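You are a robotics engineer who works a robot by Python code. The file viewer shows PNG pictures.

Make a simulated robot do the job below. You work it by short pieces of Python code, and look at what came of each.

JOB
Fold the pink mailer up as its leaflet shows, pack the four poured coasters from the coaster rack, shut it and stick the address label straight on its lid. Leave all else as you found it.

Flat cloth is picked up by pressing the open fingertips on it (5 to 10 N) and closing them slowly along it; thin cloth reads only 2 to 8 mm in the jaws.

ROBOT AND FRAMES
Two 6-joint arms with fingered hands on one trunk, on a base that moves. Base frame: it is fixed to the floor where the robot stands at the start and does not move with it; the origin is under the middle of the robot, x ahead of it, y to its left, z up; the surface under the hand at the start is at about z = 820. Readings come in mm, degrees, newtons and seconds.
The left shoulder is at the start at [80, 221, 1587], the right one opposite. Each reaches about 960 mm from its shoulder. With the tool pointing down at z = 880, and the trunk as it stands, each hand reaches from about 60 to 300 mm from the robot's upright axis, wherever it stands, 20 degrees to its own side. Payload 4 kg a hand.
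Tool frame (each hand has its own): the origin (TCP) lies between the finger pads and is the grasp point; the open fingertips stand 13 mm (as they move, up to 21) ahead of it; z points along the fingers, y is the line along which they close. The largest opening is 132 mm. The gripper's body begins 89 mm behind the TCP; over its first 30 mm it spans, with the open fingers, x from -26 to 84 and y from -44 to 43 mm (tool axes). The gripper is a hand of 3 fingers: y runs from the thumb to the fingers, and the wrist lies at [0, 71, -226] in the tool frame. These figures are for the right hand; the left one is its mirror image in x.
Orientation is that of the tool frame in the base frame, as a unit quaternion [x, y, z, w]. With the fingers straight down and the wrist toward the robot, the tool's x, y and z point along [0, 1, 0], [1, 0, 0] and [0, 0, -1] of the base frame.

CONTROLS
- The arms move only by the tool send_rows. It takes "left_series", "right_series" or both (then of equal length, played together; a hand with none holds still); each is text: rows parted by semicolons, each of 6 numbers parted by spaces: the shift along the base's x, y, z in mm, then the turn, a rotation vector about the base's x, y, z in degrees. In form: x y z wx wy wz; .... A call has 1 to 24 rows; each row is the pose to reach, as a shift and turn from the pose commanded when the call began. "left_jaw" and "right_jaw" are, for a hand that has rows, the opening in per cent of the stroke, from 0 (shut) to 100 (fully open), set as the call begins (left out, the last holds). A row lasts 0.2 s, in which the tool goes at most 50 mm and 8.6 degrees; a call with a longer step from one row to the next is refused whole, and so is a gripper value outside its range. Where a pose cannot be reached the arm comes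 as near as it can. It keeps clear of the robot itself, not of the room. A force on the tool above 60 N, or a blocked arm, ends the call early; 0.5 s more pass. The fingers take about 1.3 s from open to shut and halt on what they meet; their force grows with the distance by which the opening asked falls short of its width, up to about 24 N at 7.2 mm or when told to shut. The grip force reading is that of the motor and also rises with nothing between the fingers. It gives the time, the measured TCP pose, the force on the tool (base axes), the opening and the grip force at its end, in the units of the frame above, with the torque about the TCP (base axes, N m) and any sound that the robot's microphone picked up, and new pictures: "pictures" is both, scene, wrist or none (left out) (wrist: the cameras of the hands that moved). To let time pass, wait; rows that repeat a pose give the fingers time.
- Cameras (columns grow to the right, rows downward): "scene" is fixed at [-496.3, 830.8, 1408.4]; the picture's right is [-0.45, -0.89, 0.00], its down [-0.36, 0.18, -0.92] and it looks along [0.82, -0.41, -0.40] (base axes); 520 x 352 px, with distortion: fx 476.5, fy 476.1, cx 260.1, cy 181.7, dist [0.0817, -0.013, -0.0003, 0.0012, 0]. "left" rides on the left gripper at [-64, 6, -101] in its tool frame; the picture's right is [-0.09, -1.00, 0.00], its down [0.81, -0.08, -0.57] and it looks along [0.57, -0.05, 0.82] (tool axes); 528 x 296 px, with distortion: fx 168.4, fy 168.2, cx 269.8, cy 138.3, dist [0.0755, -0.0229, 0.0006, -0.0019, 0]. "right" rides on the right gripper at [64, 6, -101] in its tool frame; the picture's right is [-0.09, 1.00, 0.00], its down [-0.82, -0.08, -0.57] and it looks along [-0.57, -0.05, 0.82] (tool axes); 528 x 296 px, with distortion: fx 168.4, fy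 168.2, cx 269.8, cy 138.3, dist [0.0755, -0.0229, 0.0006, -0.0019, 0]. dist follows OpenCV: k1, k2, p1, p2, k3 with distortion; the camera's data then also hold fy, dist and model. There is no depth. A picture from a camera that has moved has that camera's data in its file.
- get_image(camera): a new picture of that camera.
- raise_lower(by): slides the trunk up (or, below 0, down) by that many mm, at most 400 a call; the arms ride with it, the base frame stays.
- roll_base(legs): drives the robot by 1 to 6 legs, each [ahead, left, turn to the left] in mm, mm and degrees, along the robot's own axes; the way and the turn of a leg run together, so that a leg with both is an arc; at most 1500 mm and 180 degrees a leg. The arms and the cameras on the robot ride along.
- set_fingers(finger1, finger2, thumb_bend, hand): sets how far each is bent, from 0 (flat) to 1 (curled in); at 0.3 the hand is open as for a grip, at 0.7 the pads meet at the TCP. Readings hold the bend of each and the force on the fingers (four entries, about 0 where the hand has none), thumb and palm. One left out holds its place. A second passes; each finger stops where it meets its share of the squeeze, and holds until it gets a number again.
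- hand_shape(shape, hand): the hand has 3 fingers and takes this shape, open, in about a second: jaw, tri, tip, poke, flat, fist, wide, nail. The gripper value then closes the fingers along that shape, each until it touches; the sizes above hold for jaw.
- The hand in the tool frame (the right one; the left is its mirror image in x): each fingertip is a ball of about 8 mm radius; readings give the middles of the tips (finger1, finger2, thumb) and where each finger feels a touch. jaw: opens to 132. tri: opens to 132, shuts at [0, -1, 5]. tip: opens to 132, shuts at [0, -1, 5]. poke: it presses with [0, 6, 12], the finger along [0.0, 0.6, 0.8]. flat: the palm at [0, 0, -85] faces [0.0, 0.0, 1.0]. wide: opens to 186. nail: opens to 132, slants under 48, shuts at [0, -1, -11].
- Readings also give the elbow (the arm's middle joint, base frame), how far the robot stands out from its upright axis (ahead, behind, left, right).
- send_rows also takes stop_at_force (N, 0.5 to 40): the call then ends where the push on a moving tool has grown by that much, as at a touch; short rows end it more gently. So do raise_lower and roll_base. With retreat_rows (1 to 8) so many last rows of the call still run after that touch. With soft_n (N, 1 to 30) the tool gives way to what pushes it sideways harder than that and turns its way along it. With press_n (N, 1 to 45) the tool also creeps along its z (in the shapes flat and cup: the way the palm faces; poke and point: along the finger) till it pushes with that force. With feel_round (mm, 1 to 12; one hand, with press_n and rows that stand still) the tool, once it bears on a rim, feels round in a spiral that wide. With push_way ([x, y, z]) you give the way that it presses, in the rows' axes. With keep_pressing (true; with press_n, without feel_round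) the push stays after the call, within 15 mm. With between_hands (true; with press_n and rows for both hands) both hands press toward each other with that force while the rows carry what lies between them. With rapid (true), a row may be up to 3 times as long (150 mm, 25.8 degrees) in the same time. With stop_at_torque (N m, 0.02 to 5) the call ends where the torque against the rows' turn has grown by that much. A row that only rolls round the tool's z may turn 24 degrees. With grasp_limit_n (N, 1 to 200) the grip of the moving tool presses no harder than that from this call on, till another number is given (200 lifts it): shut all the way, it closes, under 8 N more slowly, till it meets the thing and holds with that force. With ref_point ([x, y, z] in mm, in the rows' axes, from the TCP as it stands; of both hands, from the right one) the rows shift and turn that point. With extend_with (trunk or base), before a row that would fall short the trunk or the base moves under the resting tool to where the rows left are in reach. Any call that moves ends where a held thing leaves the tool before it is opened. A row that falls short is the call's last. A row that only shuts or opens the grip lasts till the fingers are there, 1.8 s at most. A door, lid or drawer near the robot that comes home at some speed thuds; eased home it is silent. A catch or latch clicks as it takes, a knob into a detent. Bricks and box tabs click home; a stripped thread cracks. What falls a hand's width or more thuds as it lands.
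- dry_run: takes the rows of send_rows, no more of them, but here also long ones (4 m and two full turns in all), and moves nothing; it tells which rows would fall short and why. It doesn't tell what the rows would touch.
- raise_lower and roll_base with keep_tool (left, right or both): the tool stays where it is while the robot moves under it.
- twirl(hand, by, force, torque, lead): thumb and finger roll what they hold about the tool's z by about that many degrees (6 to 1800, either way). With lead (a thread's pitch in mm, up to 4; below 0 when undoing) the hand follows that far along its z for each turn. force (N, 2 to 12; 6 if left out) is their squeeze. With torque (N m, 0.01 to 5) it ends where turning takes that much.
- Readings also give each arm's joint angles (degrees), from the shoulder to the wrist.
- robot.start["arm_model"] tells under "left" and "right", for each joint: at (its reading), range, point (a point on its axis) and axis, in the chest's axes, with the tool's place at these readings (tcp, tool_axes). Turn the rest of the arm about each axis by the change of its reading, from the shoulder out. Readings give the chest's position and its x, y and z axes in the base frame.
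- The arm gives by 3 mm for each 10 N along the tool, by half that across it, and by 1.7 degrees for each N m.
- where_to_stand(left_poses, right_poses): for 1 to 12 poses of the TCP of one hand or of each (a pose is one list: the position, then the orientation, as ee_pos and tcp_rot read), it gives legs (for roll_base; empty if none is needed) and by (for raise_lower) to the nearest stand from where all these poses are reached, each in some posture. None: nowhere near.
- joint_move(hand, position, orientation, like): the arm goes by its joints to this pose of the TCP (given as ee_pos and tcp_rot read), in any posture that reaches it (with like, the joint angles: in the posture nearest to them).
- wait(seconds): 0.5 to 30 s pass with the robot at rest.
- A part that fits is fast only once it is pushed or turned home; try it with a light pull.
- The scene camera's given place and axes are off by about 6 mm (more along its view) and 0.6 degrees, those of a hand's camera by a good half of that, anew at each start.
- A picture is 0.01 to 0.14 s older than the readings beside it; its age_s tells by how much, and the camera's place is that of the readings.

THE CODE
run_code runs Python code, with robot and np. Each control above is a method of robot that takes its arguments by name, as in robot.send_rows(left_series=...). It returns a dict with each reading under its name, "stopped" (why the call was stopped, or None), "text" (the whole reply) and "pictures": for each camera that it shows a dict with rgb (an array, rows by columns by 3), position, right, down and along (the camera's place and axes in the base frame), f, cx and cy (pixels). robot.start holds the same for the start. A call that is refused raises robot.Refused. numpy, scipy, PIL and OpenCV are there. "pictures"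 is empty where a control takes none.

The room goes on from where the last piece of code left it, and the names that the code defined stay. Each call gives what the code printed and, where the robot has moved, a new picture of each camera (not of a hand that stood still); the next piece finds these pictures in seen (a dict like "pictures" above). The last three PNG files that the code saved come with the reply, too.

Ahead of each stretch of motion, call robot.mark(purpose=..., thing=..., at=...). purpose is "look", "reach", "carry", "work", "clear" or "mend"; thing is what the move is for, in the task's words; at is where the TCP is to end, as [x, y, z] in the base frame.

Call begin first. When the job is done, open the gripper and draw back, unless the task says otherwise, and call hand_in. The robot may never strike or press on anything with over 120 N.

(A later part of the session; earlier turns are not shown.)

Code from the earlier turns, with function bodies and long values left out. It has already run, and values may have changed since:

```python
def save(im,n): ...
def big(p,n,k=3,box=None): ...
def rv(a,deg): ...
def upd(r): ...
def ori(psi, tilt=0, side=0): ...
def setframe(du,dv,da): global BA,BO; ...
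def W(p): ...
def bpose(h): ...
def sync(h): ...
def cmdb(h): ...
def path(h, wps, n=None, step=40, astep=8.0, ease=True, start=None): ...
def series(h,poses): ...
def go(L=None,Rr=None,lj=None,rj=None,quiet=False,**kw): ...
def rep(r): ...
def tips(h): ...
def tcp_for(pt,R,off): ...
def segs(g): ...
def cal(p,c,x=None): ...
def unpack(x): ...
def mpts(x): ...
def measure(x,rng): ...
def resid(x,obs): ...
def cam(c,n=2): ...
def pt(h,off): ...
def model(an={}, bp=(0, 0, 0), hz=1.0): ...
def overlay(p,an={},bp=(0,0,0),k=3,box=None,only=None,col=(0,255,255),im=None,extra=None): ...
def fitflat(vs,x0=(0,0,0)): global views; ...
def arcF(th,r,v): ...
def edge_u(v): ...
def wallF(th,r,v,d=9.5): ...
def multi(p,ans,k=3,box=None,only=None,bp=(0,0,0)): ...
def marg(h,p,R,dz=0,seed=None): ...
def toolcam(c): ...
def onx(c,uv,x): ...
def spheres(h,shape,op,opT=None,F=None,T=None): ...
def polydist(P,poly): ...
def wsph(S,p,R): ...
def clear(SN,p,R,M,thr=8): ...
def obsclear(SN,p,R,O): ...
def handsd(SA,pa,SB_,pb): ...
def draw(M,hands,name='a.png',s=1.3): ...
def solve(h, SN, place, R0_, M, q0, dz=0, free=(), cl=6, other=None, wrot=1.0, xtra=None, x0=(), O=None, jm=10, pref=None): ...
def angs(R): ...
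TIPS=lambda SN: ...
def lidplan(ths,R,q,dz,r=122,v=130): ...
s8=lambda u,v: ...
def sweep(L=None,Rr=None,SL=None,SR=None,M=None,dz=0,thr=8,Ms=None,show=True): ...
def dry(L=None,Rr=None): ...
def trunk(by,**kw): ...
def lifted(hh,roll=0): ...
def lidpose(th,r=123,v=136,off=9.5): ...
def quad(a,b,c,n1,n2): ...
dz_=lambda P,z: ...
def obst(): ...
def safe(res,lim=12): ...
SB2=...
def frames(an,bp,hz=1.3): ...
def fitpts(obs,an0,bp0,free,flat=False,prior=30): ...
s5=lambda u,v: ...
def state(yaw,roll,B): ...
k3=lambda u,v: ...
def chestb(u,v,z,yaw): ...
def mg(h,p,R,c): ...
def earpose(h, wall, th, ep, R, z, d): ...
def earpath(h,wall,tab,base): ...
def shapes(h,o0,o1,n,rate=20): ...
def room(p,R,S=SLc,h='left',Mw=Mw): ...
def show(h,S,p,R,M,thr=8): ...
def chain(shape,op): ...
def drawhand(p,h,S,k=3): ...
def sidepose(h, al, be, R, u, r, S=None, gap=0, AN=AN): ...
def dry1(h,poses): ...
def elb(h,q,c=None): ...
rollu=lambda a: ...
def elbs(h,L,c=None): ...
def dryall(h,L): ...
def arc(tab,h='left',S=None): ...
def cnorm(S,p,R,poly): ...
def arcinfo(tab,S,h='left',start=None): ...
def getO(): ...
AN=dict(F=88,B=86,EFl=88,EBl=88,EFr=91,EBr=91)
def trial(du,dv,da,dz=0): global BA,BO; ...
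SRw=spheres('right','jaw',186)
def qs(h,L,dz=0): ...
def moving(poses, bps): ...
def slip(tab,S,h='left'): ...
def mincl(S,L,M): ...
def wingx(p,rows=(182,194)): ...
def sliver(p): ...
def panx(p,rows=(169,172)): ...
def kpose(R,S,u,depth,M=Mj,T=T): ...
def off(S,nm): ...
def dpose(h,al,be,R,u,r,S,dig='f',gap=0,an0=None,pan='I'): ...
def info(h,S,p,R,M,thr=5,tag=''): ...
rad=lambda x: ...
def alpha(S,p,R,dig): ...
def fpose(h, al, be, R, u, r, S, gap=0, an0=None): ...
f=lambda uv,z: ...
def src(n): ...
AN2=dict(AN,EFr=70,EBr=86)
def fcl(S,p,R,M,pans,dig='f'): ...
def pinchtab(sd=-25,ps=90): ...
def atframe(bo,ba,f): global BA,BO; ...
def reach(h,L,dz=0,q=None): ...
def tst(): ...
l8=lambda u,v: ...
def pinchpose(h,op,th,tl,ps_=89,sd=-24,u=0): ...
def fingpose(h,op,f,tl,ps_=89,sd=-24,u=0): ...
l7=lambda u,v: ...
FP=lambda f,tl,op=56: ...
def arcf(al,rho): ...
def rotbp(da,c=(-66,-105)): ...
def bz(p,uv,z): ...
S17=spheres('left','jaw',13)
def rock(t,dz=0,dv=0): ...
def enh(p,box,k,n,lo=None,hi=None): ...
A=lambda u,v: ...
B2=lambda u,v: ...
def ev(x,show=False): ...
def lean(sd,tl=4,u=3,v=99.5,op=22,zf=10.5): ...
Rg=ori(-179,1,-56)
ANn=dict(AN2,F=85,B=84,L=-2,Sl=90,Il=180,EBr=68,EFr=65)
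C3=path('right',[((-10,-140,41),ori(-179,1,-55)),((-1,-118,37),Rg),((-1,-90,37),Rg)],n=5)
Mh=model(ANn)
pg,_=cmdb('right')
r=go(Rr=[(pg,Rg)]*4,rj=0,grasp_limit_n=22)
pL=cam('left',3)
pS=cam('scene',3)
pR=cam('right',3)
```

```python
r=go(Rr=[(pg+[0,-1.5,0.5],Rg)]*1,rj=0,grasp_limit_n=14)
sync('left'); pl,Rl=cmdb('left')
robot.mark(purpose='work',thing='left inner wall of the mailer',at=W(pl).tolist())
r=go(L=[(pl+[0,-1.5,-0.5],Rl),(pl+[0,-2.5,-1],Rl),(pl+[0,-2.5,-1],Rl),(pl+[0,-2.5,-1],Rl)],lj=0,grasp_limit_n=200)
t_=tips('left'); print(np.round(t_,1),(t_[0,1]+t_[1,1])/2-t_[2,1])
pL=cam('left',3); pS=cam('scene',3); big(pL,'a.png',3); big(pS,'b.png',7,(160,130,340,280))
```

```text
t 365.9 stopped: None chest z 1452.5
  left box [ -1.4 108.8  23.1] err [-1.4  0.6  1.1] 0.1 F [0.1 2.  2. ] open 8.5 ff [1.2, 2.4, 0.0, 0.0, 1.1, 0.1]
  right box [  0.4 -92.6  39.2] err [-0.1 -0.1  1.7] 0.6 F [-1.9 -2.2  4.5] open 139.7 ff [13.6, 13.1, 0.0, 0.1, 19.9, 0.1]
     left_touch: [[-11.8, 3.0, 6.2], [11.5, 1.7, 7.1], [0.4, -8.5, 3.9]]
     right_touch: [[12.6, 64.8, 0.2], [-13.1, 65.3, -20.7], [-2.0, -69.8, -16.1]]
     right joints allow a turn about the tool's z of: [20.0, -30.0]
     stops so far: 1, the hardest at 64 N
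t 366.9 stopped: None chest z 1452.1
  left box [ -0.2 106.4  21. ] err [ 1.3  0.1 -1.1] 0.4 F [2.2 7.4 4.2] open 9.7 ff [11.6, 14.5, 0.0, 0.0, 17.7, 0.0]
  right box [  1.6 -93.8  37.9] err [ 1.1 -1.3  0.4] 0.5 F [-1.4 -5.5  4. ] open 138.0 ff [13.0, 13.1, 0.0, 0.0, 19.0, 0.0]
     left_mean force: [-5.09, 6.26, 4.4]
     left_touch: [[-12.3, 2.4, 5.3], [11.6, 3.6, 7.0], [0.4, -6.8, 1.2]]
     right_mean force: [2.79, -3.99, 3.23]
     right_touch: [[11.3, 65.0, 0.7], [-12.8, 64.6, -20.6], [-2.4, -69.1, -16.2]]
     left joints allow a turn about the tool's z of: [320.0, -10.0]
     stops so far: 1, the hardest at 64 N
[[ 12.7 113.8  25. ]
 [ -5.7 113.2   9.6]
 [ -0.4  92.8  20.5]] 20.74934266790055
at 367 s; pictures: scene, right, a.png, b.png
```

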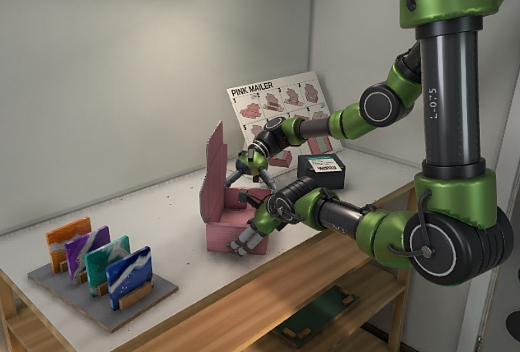

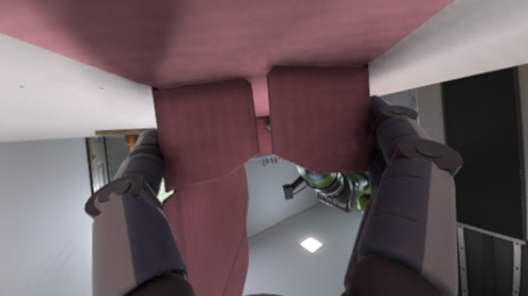

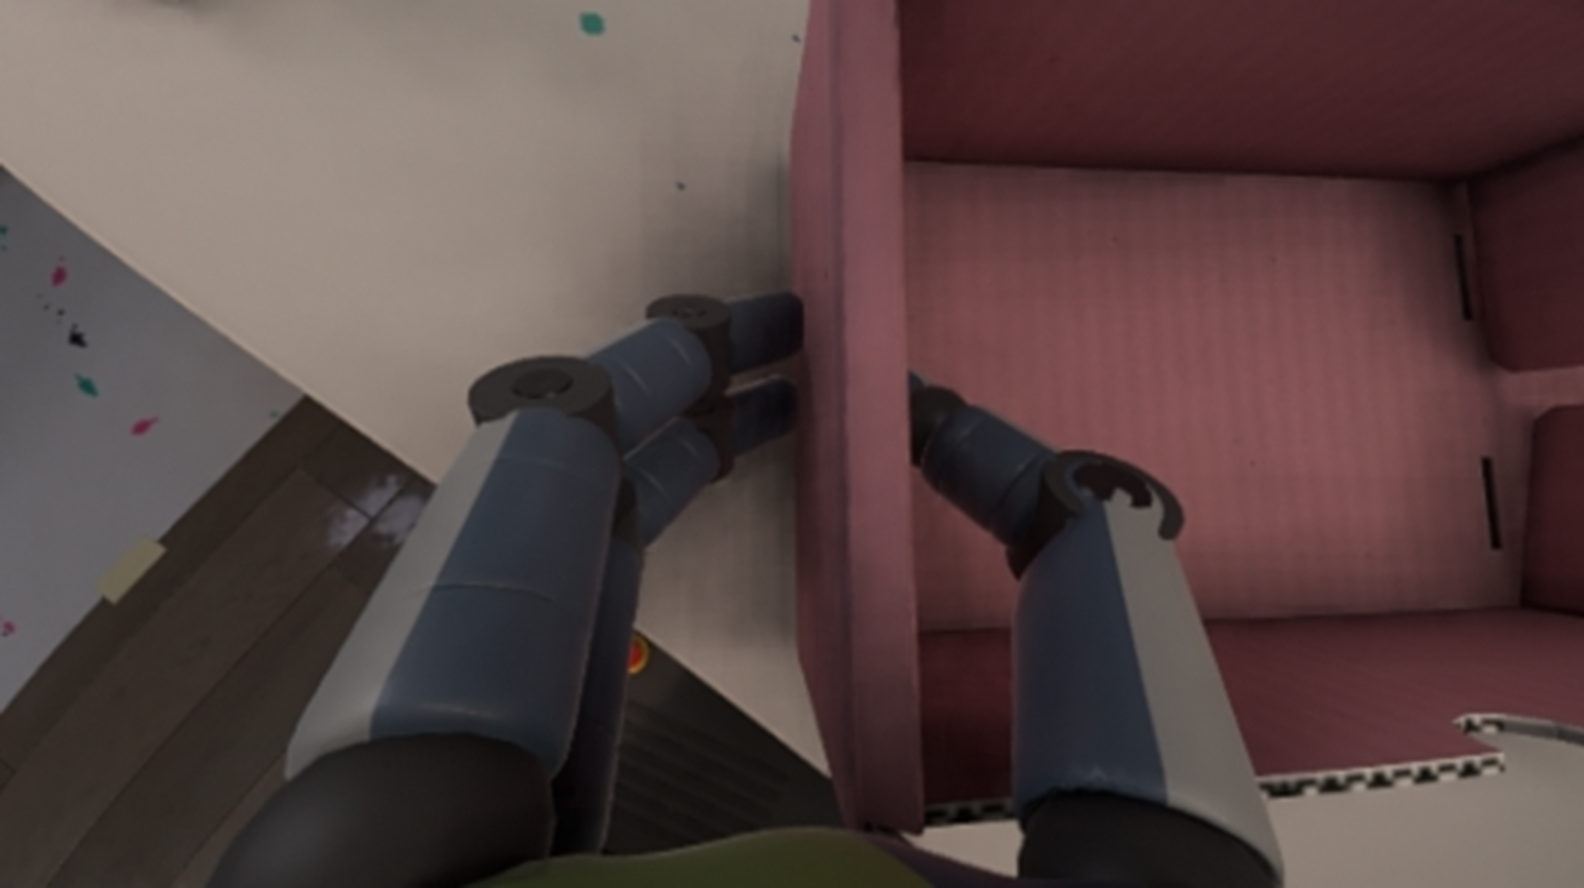

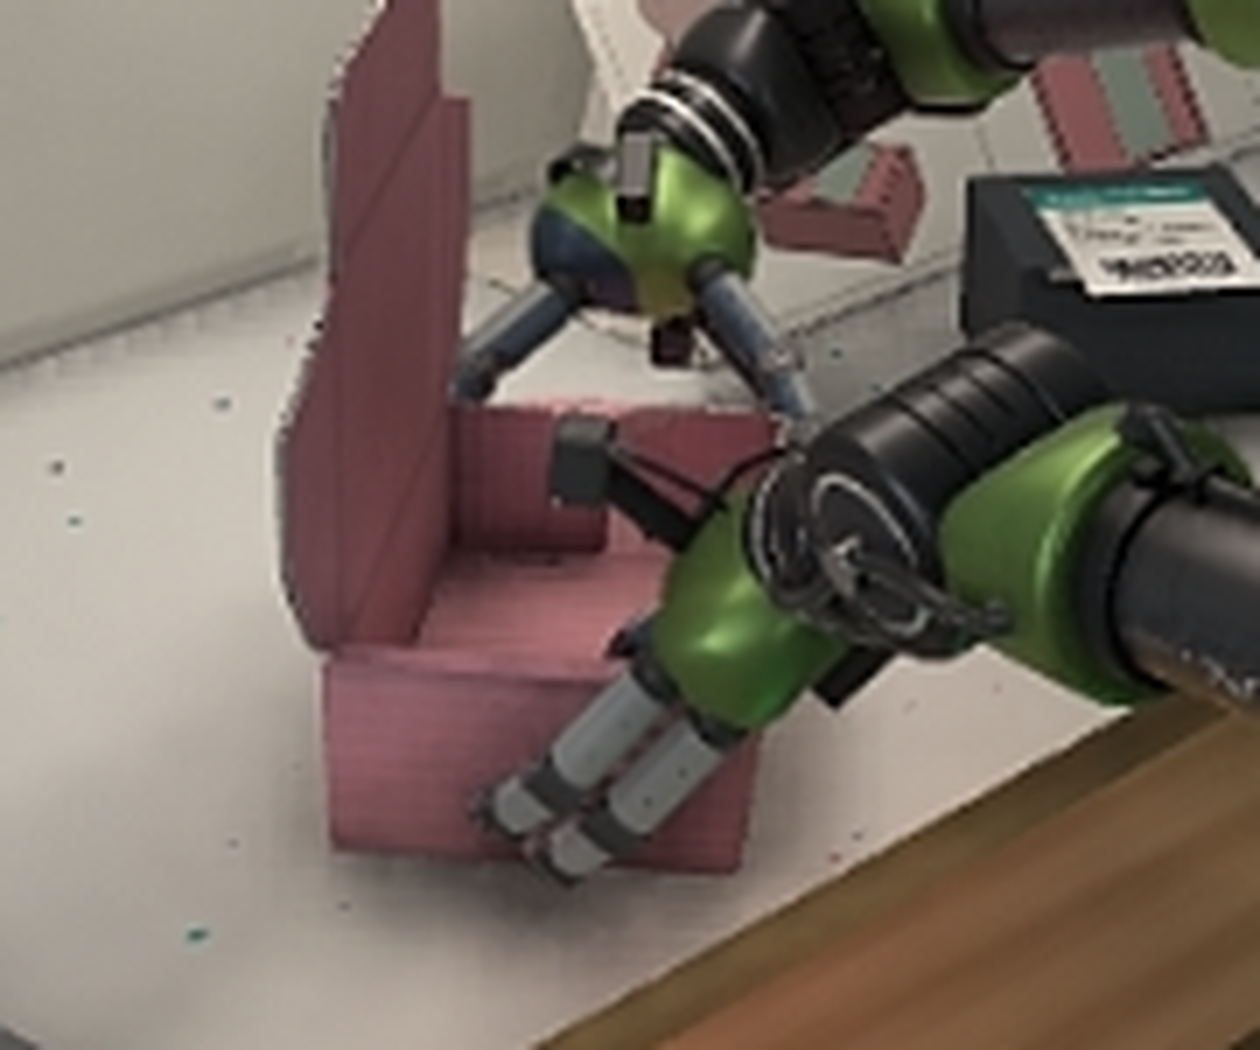

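```python
Mh=model(dict(AN2,F=91,B=91,L=-2,Sl=90,Il=176,EFr=70,EBr=80))
def lean(sd,tl=0,u=3,v=101.5,op=17,zf=10.0):
    R=ori(90,tl,sd); S=spheres('left','jaw',op)
    p=tcp_for(np.array([u,v,0]),R,[0,0,4]); lo=min((p+R@off(S,'f2tip'))[2],(p+R@off(S,'thtip'))[2]-2.7)
    return p+[0,0,zf-lo],R
L1=path('left',[lean(-39,-2,u=10,v=103,zf=11.5),lean(-38,0,u=38,zf=11.5)],n=4)
L2=[lean(s,0,u=38) for s in (-40,-42,-44,-46,-48,-50)]
for p,R in L1+L2: info('left',S17,p,R,{k:v for k,v in Mh.items() if k in('F','B','Pl','L','Wl')},9)
print(dryall('left',L1+L2),qs('left',L1+L2)[-1]); print(sweep(L=L1+L2,SL=S17,SR=SRw,M=Mh,thr=-50))
```

```text
[3, 105, 23] [88, -3, -40] {'th': [5, 90, 21], 'f1': [16, 119, 26], 'f2': [-2, 119, 11]} {'f23-table': 6.9, 'f2tip-table': 2.6} {}
 [9, 103, 23] [90, -2, -39] {'th': [11, 88, 21], 'f1': [21, 118, 27], 'f2': [3, 117, 12]} {'f23-table': 8.1, 'f2tip-table': 3.6} {}
 [22, 102, 23] [90, -1, -38] {'th': [25, 88, 20], 'f1': [35, 117, 26], 'f2': [16, 117, 12]} {'f23-table': 8.1, 'f2tip-table': 3.5} {}
 [36, 102, 23] [90, 0, -38] {'th': [38, 87, 20], 'f1': [48, 116, 26], 'f2': [29, 116, 11]} {'f23-table': 8.2, 'f2tip-table': 3.5} {}
 [35, 102, 22] [90, 0, -40] {'th': [38, 87, 18], 'f1': [48, 116, 25], 'f2': [29, 116, 10]} {'palm-Pl': 8.2, 'f23-table': 6.6, 'f2tip-table': 2.0} {}
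 [35, 102, 22] [90, 0, -42] {'th': [38, 87, 19], 'f1': [48, 116, 26], 'f2': [30, 116, 10]} {'palm-Pl': 5.7, 'f23-table': 6.4, 'f2tip-table': 2.0} {}
 [35, 102, 22] [90, 0, -44] {'th': [38, 87, 19], 'f1': [47, 116, 27], 'f2': [30, 116, 10]} {'palm-F': 7.6, 'palm-Pl': 3.0, 'f23-table': 6.3, 'f2tip-table': 2.0} {}
 [35, 102, 22] [90, 0, -46] {'th': [38, 87, 19], 'f1': [47, 116, 27], 'f2': [30, 116, 10]} {'palm-F': 3.9, 'palm-Pl': 0.3, 'f23-table': 6.1, 'f2tip-table': 2.0} {}
 [35, 102, 22] [90, 0, -48] {'th': [38, 87, 20], 'f1': [47, 116, 28], 'f2': [31, 116, 10]} {'palm-F': 0.1, 'palm-Pl': -2.5, 'f23-table': 5.9, 'f2tip-table': 2.0} {}
 [35, 102, 22] [90, 0, -50] {'th': [38, 87, 20], 'f1': [46, 116, 28], 'f2': [31, 116, 10]} {'palm-F': -3.7, 'palm-Pl': -5.5, 'f23-table': 5.7, 'f2tip-table': 2.0} {}
every row is in reach [-26, -18, 98, -15, -20, 135]
10 rows {}
  end q {'left': [-26, -18, 98, -15, -20, 135], 'right': [4, 25, 46, 68, -71, 145]}
{}
at 367 s; pictures: scene
```

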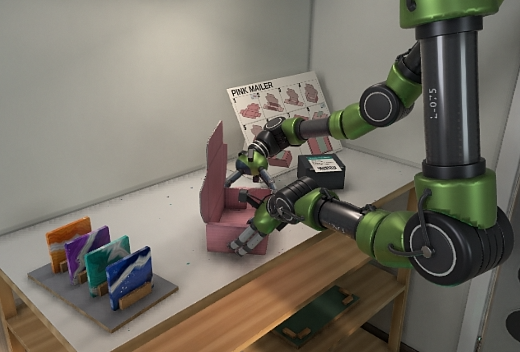

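```python
L1=path('left',[lean(-39,-2,u=10,v=104,zf=11.5),lean(-39,0,u=45,v=102.5,zf=11.5)],n=5)
L2=[lean(s,0,u=45,v=102.5) for s in (-41,-43,-45,-47,-49,-51)]
print(dryall('left',L1+L2))
robot.mark(purpose='work',thing='top strip of the left wall of the mailer',at=W(L2[-1][0]).tolist())
pg,_=cmdb('right')
r=go(L=L1,Rr=[(pg,Rg)],lj=14,rj=0,grasp_limit_n=9)
t_=tips('left'); print(np.round(t_,1),(t_[0,1]+t_[1,1])/2-t_[2,1])
if not r['stopped']:
    r=go(L=L2,stop_at_force=9)
    t_=tips('left'); print(np.round(t_,1),(t_[0,1]+t_[1,1])/2-t_[2,1],angs(bpose('left')[1]),r['left_moment'])
pL=cam('left',3); pS=cam('scene',3); pR=cam('right',2); big(pL,'a.png',3); big(pS,'b.png',7,(160,130,340,280)); save(overlay(pR,dict(AN,F=90,B=90),only=['base','F','B']),'c.png')
```

```text
every row is in reach
t 368.5 stopped: None chest z 1451.7
  left box [ 43.8 101.8  22.9] err [ 1.3 -0.7 -0. ] 0.1 F [-1.6  2.8 -0.5] open 19.4 ff [0.9, 1.9, 0.0, 0.0, 0.5, 0.0]
  right box [  2.1 -94.9  37.9] err [ 1.6 -2.4  0.4] 0.9 F [ 1.3 -3.7  3.2] open 137.9 ff [10.5, 7.9, 0.0, 0.0, 18.8, 0.0]
     left_touch: [[-10.6, 6.6, 3.6], [12.3, 7.2, 4.8], [0.4, -9.1, 3.2]]
     right_touch: [[12.2, 63.7, 1.4], [-12.9, 64.4, -20.8], [-2.2, -70.0, -16.2]]
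     left joints allow a turn about the tool's z of: [320.0, -10.0]
     right joints allow a turn about the tool's z of: [20.0, -30.0]
     stops so far: 1, the hardest at 64 N
[[ 56.5 115.1  26.6]
 [ 37.2 115.   11.2]
 [ 44.7  83.2  20.9]] 31.850879140037577
t 370.4 stopped: stopped in row 6 (left hand): the force on the tool changed by as much as was asked; the commanded pose now lies on the row's line, as far along as the tool got chest z 1451.6
  left box [ 42.6 100.6  24. ] err [0. 0. 0.] 0.0 F [0.7 3.  1.5] open 16.7 ff [1.3, 2.5, 0.0, 0.0, 0.8, 3.2]
  right box [  2.1 -95.1  39.2] err [ 1.6 -2.6  1.7] 1.2 F [-0.7 -1.6  1.2] open 138.4 ff [10.4, 8.6, 0.0, 0.0, 15.1, 0.1]
     left_touch: [[-11.3, 4.5, 4.5], [11.6, 5.0, 5.3], [0.9, -8.9, 2.9]]
     right_touch: [[12.0, 63.7, 1.1], [-13.3, 64.0, -20.0], [-2.3, -68.8, -16.1]]
     left joints allow a turn about the tool's z of: [330.0, 0.0]
     stops so far: 1, the hardest at 64 N
     stopped in row 6 (left hand): the force on the tool changed by as much as was asked; the commanded pose now lies on the row's line, as far along as the tool got
[[ 54.1 112.4  30. ]
 [ 38.  111.8  11.5]
 [ 44.1  83.2  22.2]] 28.925569368323295 [90, 0, -47] [-0.23, 0.23, 0.08]
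at 370 s; pictures: scene, left, a.png, b.png, c.png
```

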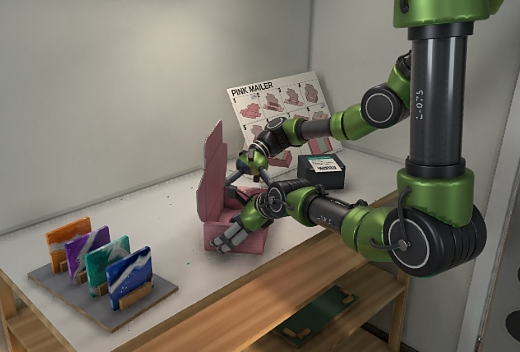

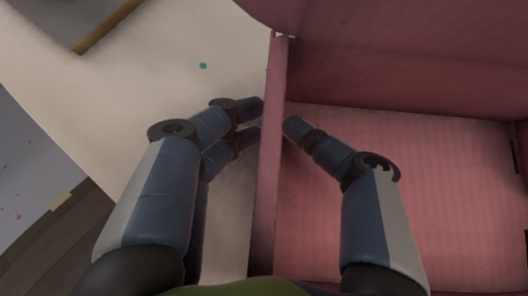

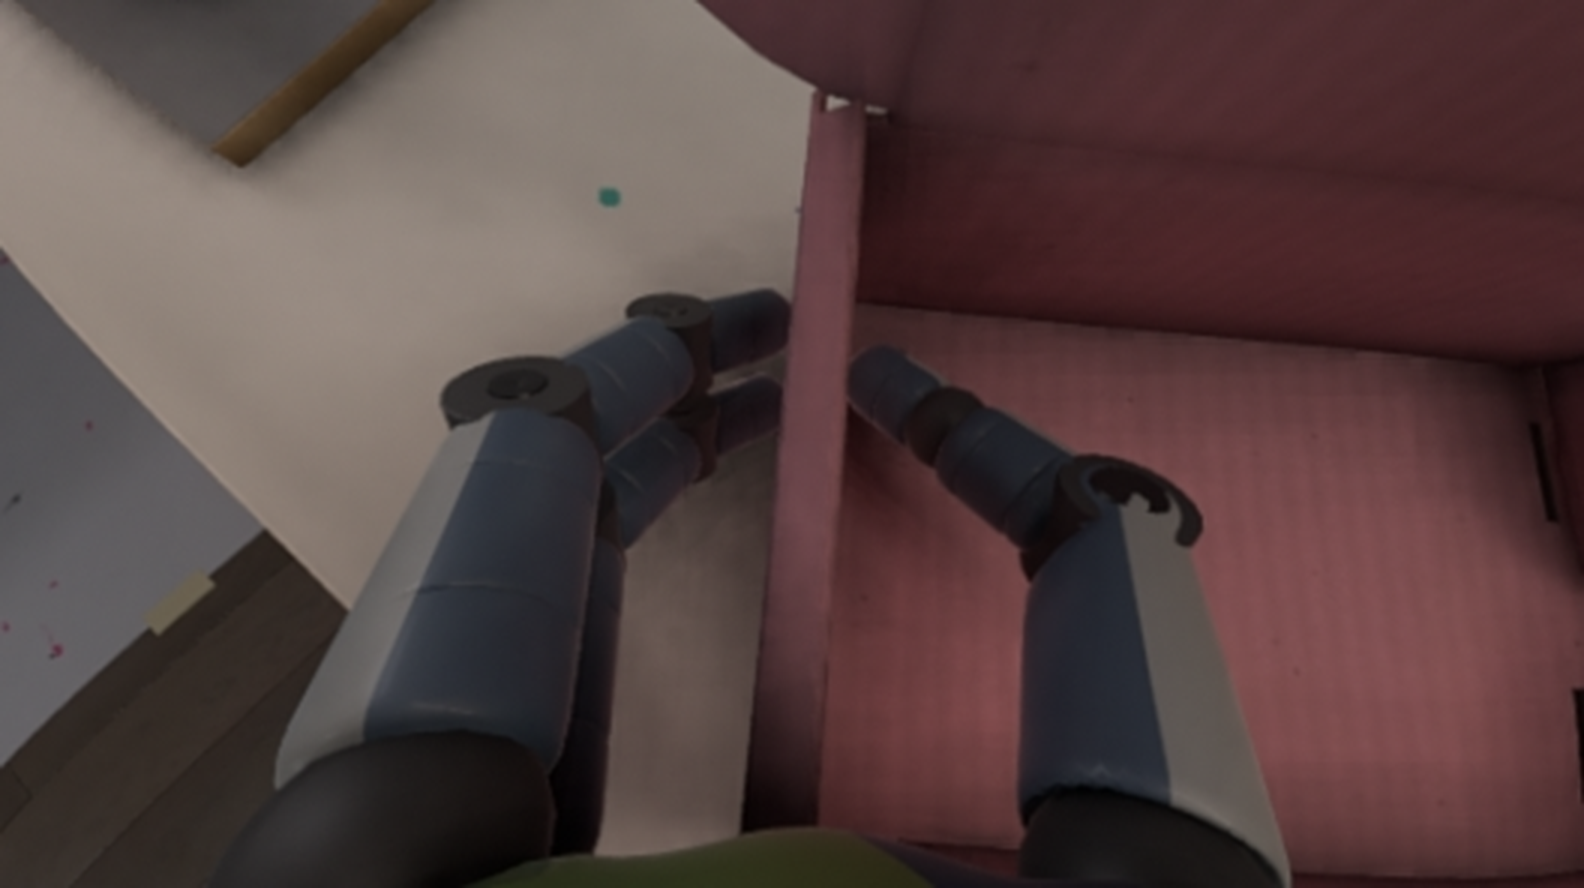

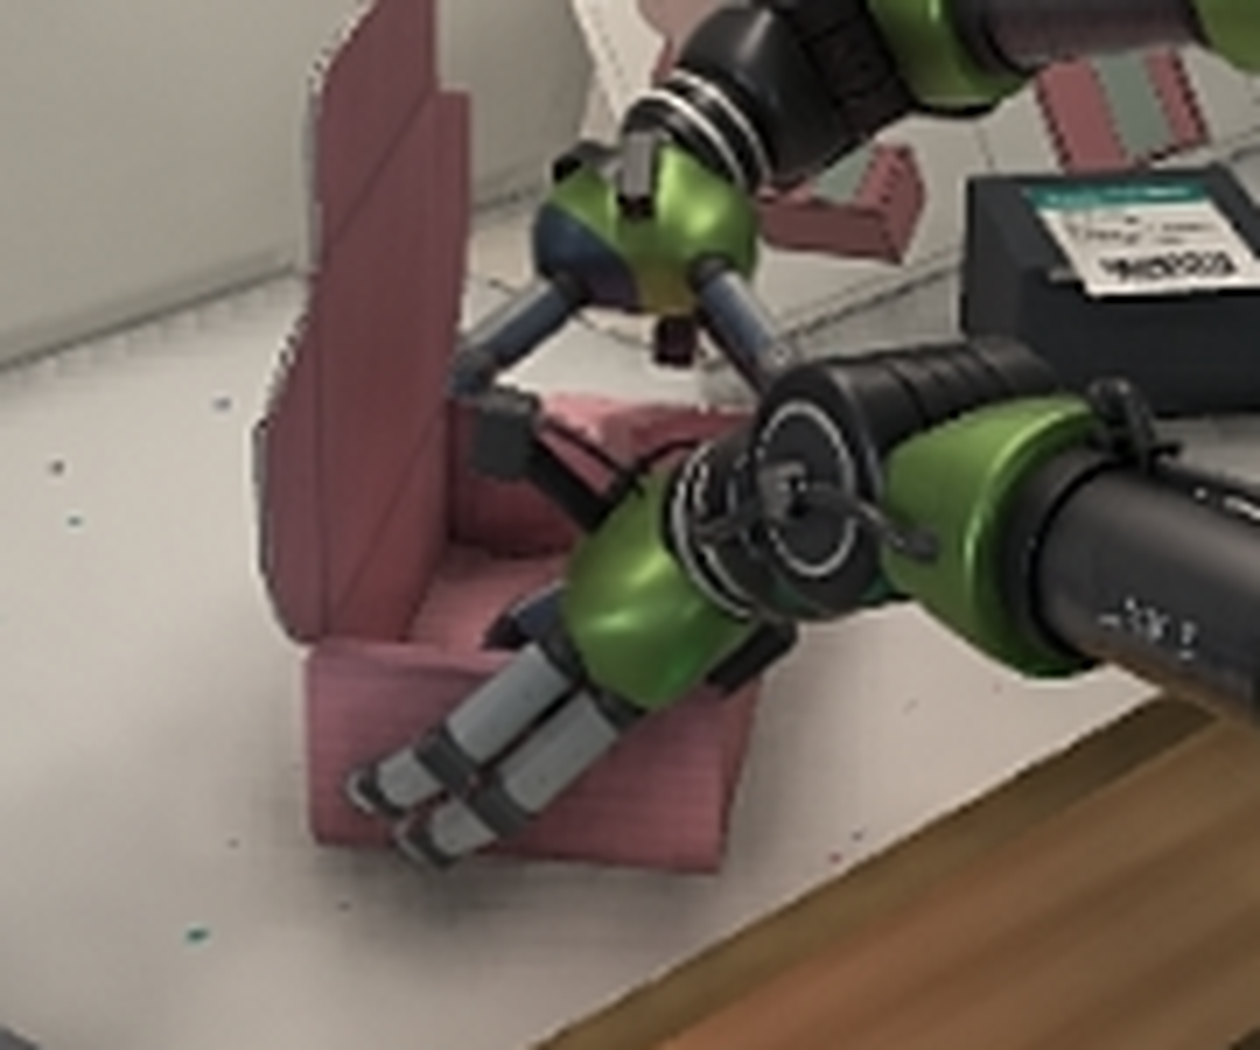

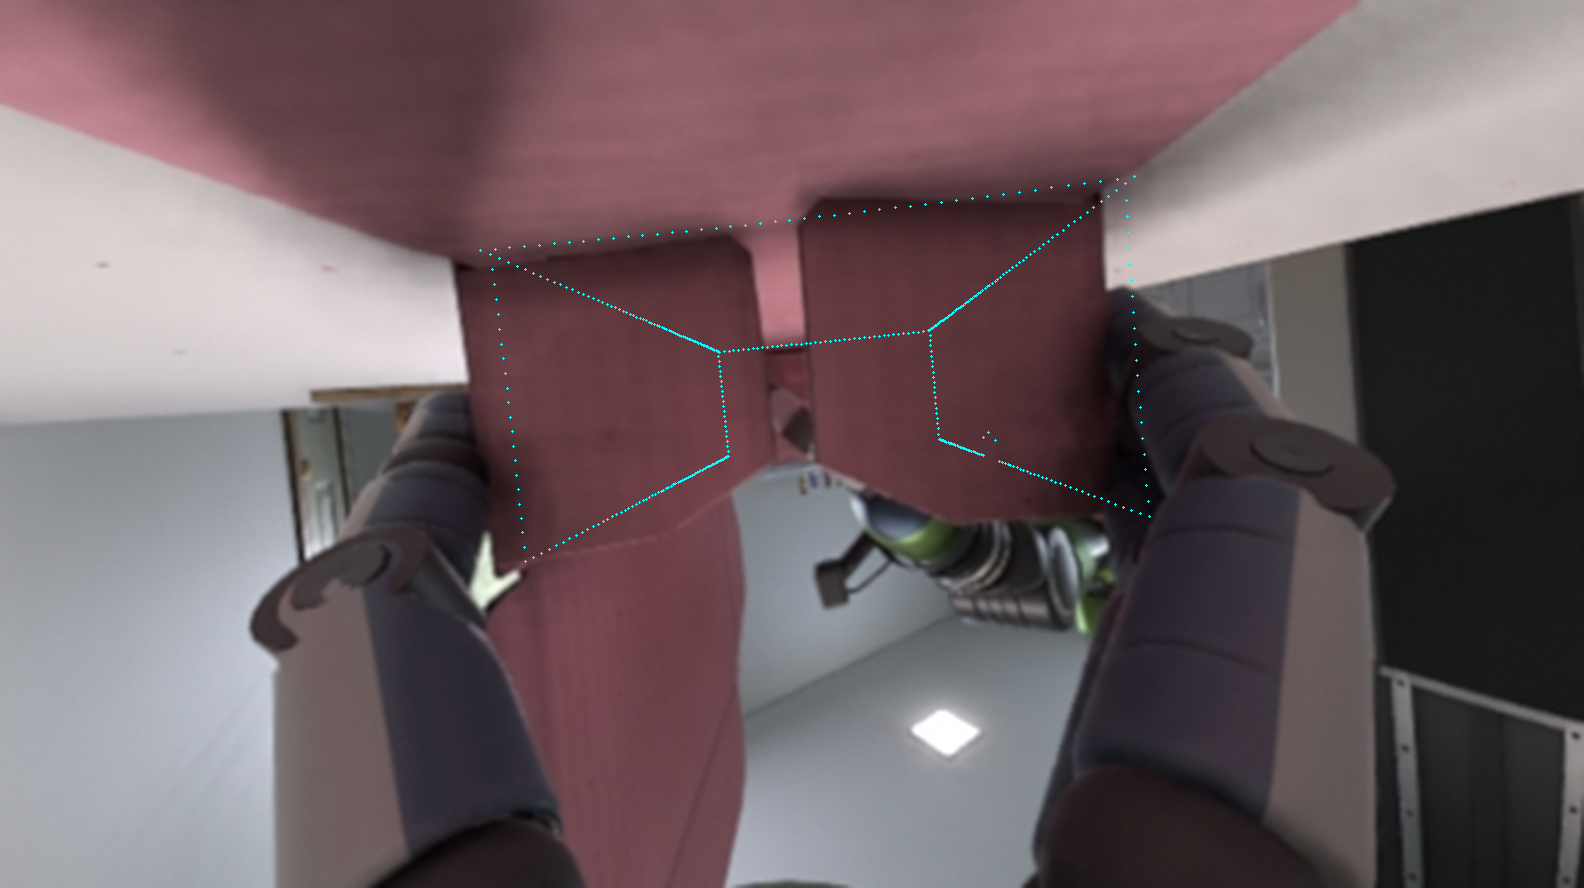

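```python
pl,Rl=cmdb('left'); pg,_=cmdb('right')
def dl(dsd,dz):
    R=Rl@rv([0,1,0],dsd); c=pl+Rl@np.array([0,0,4.]); return (c-R@np.array([0,0,4.])+[0,0,dz],R)
L=[dl(-1,-0.7),dl(-2,-1.4),dl(-3,-2),dl(-3.5,-2.5)]
print(dryall('left',L))
r=go(L=L,Rr=[(pg+[1,-1.5,0],Rg)],rj=78)
t_=tips('left'); print(np.round(t_,1),(t_[0,1]+t_[1,1])/2-t_[2,1],angs(bpose('left')[1]),r['left_moment'])
pL=cam('left',3); pR=cam('right',2); big(pL,'a.png',3); big(pL,'b.png',12,(250,10,320,70)); save(overlay(pR,dict(AN,F=90,B=90),only=['base','F','B']),'c.png')
```

```text
every row is in reach
t 371.7 stopped: None chest z 1451.8
  left box [41.9 97.9 24.2] err [-0.5 -2.7  2.9] 1.6 F [ 8.2  7.8 16.2] open 17.3 ff [3.1, 4.9, 0.0, 0.1, 0.5, 14.1]
  right box [  3.  -97.3  37.7] err [ 1.5 -3.3  0.2] 0.9 F [-3.4 -3.2  1. ] open 145.6 ff [3.4, 2.4, 0.0, 0.0, 1.7, 0.0]
     left_touch: [[-11.3, 7.8, 4.5], [12.3, 7.5, 6.0], [0.8, -8.1, 2.7]]
     right_touch: [[11.0, 64.3, -4.8], [-12.3, 65.0, -20.7], [-2.8, -70.0, -17.1]]
     left joints allow a turn about the tool's z of: [330.0, 0.0]
     right joints allow a turn about the tool's z of: [20.0, -30.0]
     stops so far: 1, the hardest at 64 N
[[ 53.2 111.5  29.7]
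 [ 38.  111.7  10.8]
 [ 43.4  80.4  22.5]] 31.217309101189556 [90, 0, -48] [-1.32, 1.0, 0.0]
at 372 s; pictures: scene, right, left, a.png, b.png, c.png
```

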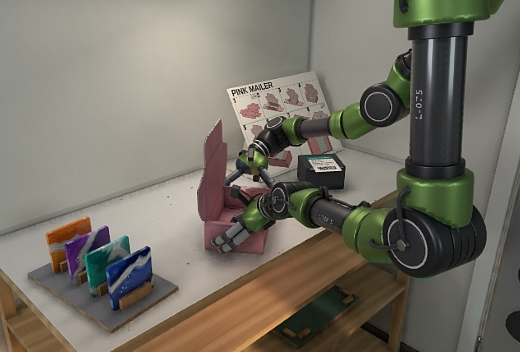

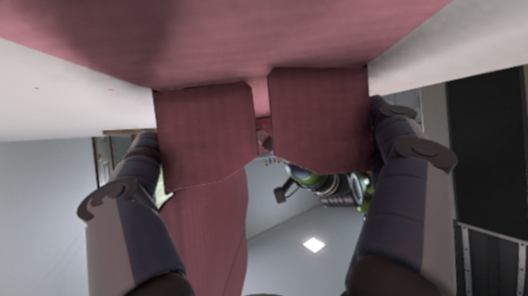

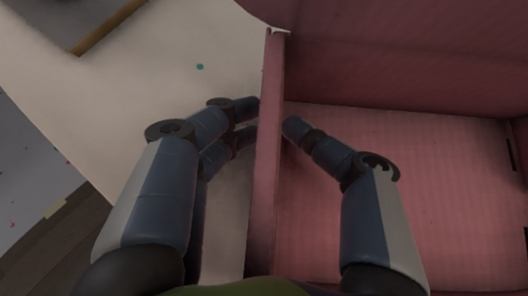

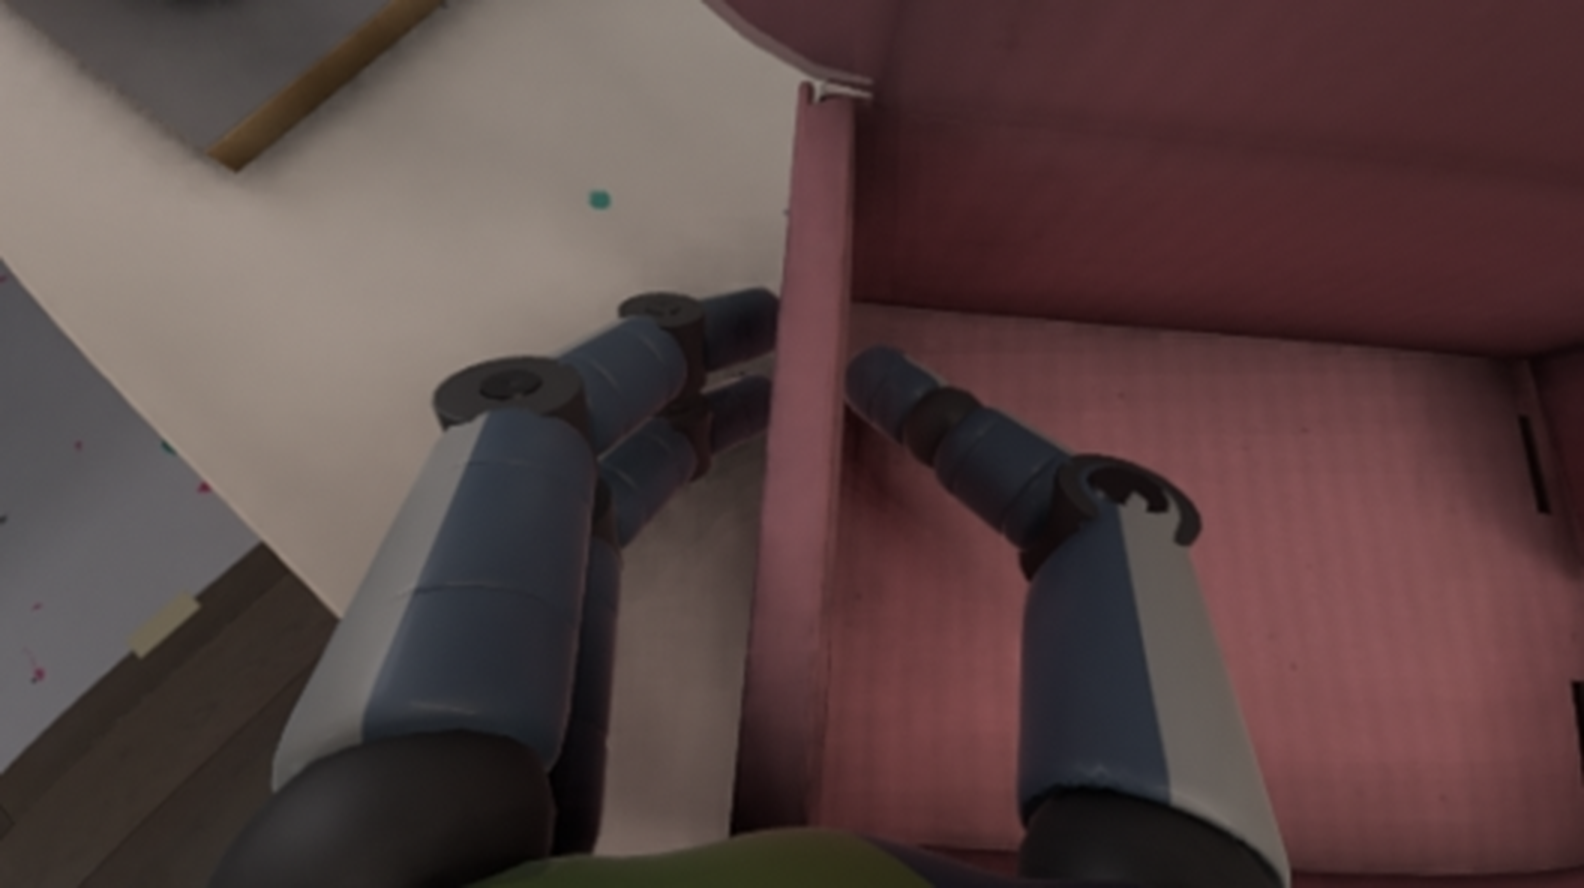

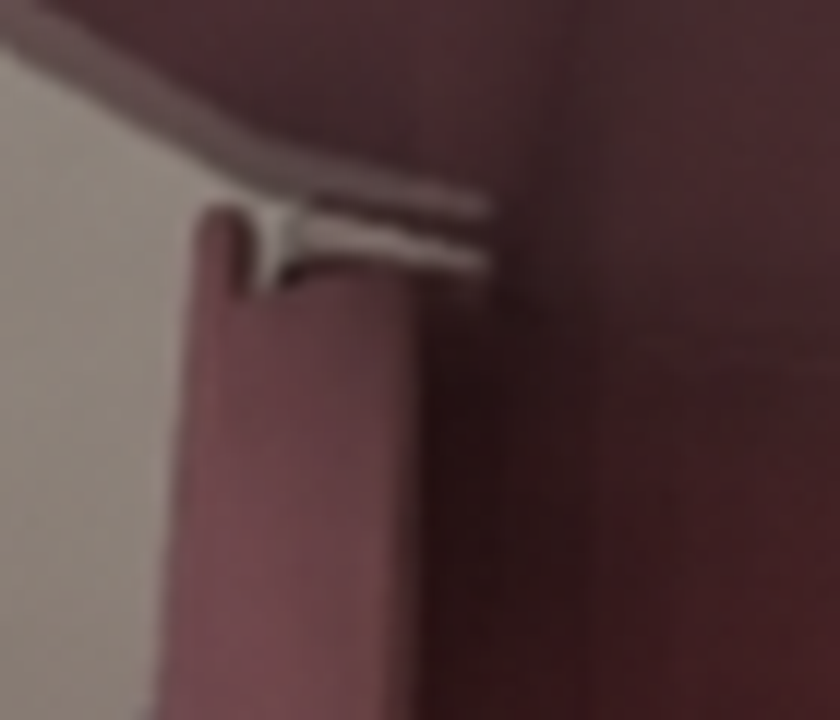

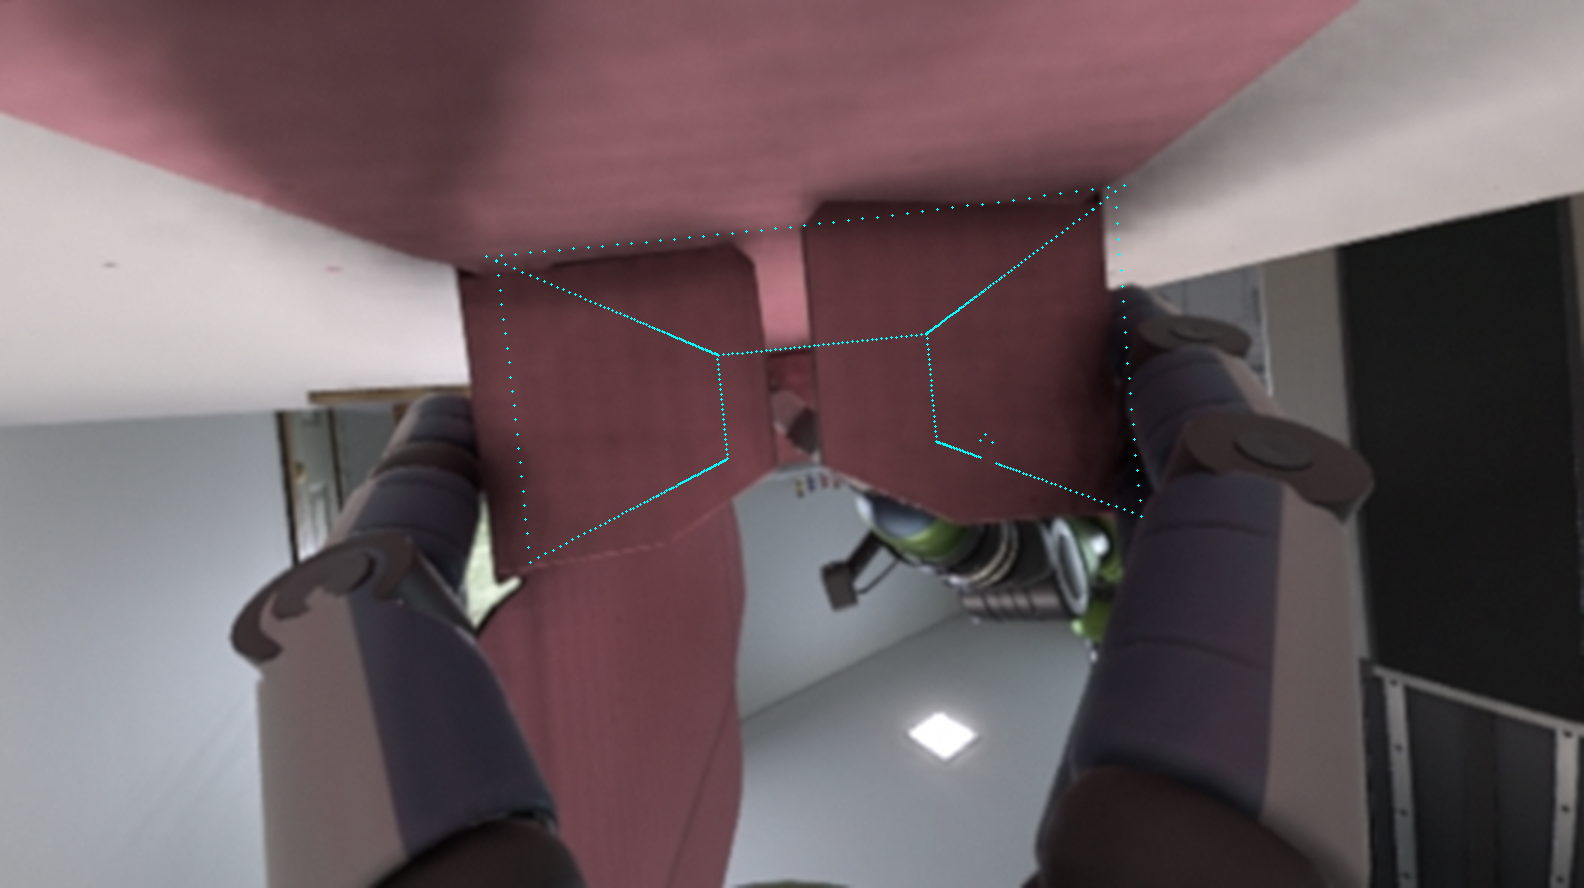

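```python
pl,Rl=cmdb('left')
robot.mark(purpose='work',thing='left inner wall of the mailer',at=W(pl).tolist())
r=go(L=[(pl+[0,1.5,0],Rl),(pl+[0,3,0],Rl),(pl+[0,3,0],Rl),(pl+[0,3,0],Rl)],lj=0,grasp_limit_n=9)
t_=tips('left'); print(np.round(t_,1),(t_[0,1]+t_[1,1])/2-t_[2,1],angs(bpose('left')[1]),r['left_moment'])
pL=cam('left',3); pR=cam('right',2); big(pL,'a.png',3); big(pL,'b.png',12,(250,10,320,70)); save(overlay(pR,dict(AN,F=90,B=90),only=['base','F','B']),'c.png')
```

```text
t 373.4 stopped: stopped in row 4 (right hand): the held thing left the tool; the commanded pose is now the measured one chest z 1451.8
  left box [ 42.1 101.   25.7] err [0. 0. 0.] 0.0 F [ 0.3 -0.1  1.4] open 11.3 ff [2.1, 3.7, 0.0, 0.0, 4.3, 3.5]
  right box [  3.3 -96.9  36.8] err [ 1.8 -2.9 -0.7] 1.0 F [-0.5 -0.9 -0.4] open 146.8 ff [0.0, 0.5, 0.1, 0.0, 0.6, 0.0]
     left_mean force: [1.6, 3.65, 12.75]
     left_touch: [[-11.1, 3.6, 3.7], [11.6, 3.3, 5.1], [-0.5, -5.5, 2.6]]
     right_mean force: [-0.35, -2.12, 1.08]
     right_touch: [-, [-14.0, 69.2, -20.8], [-1.7, -65.8, -16.5]]
     left joints allow a turn about the tool's z of: [330.0, 0.0]
     stops so far: 1, the hardest at 64 N
     stopped in row 4 (right hand): the held thing left the tool; the commanded pose is now the measured one
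[[ 52.6 110.   32.2]
 [ 37.7 110.4  13.9]
 [ 44.2  88.3  24.5]] 21.945598283068648 [91, 1, -48] [-0.18, 0.23, 0.09]
at 373 s; pictures: scene, left, a.png, b.png, c.png
```

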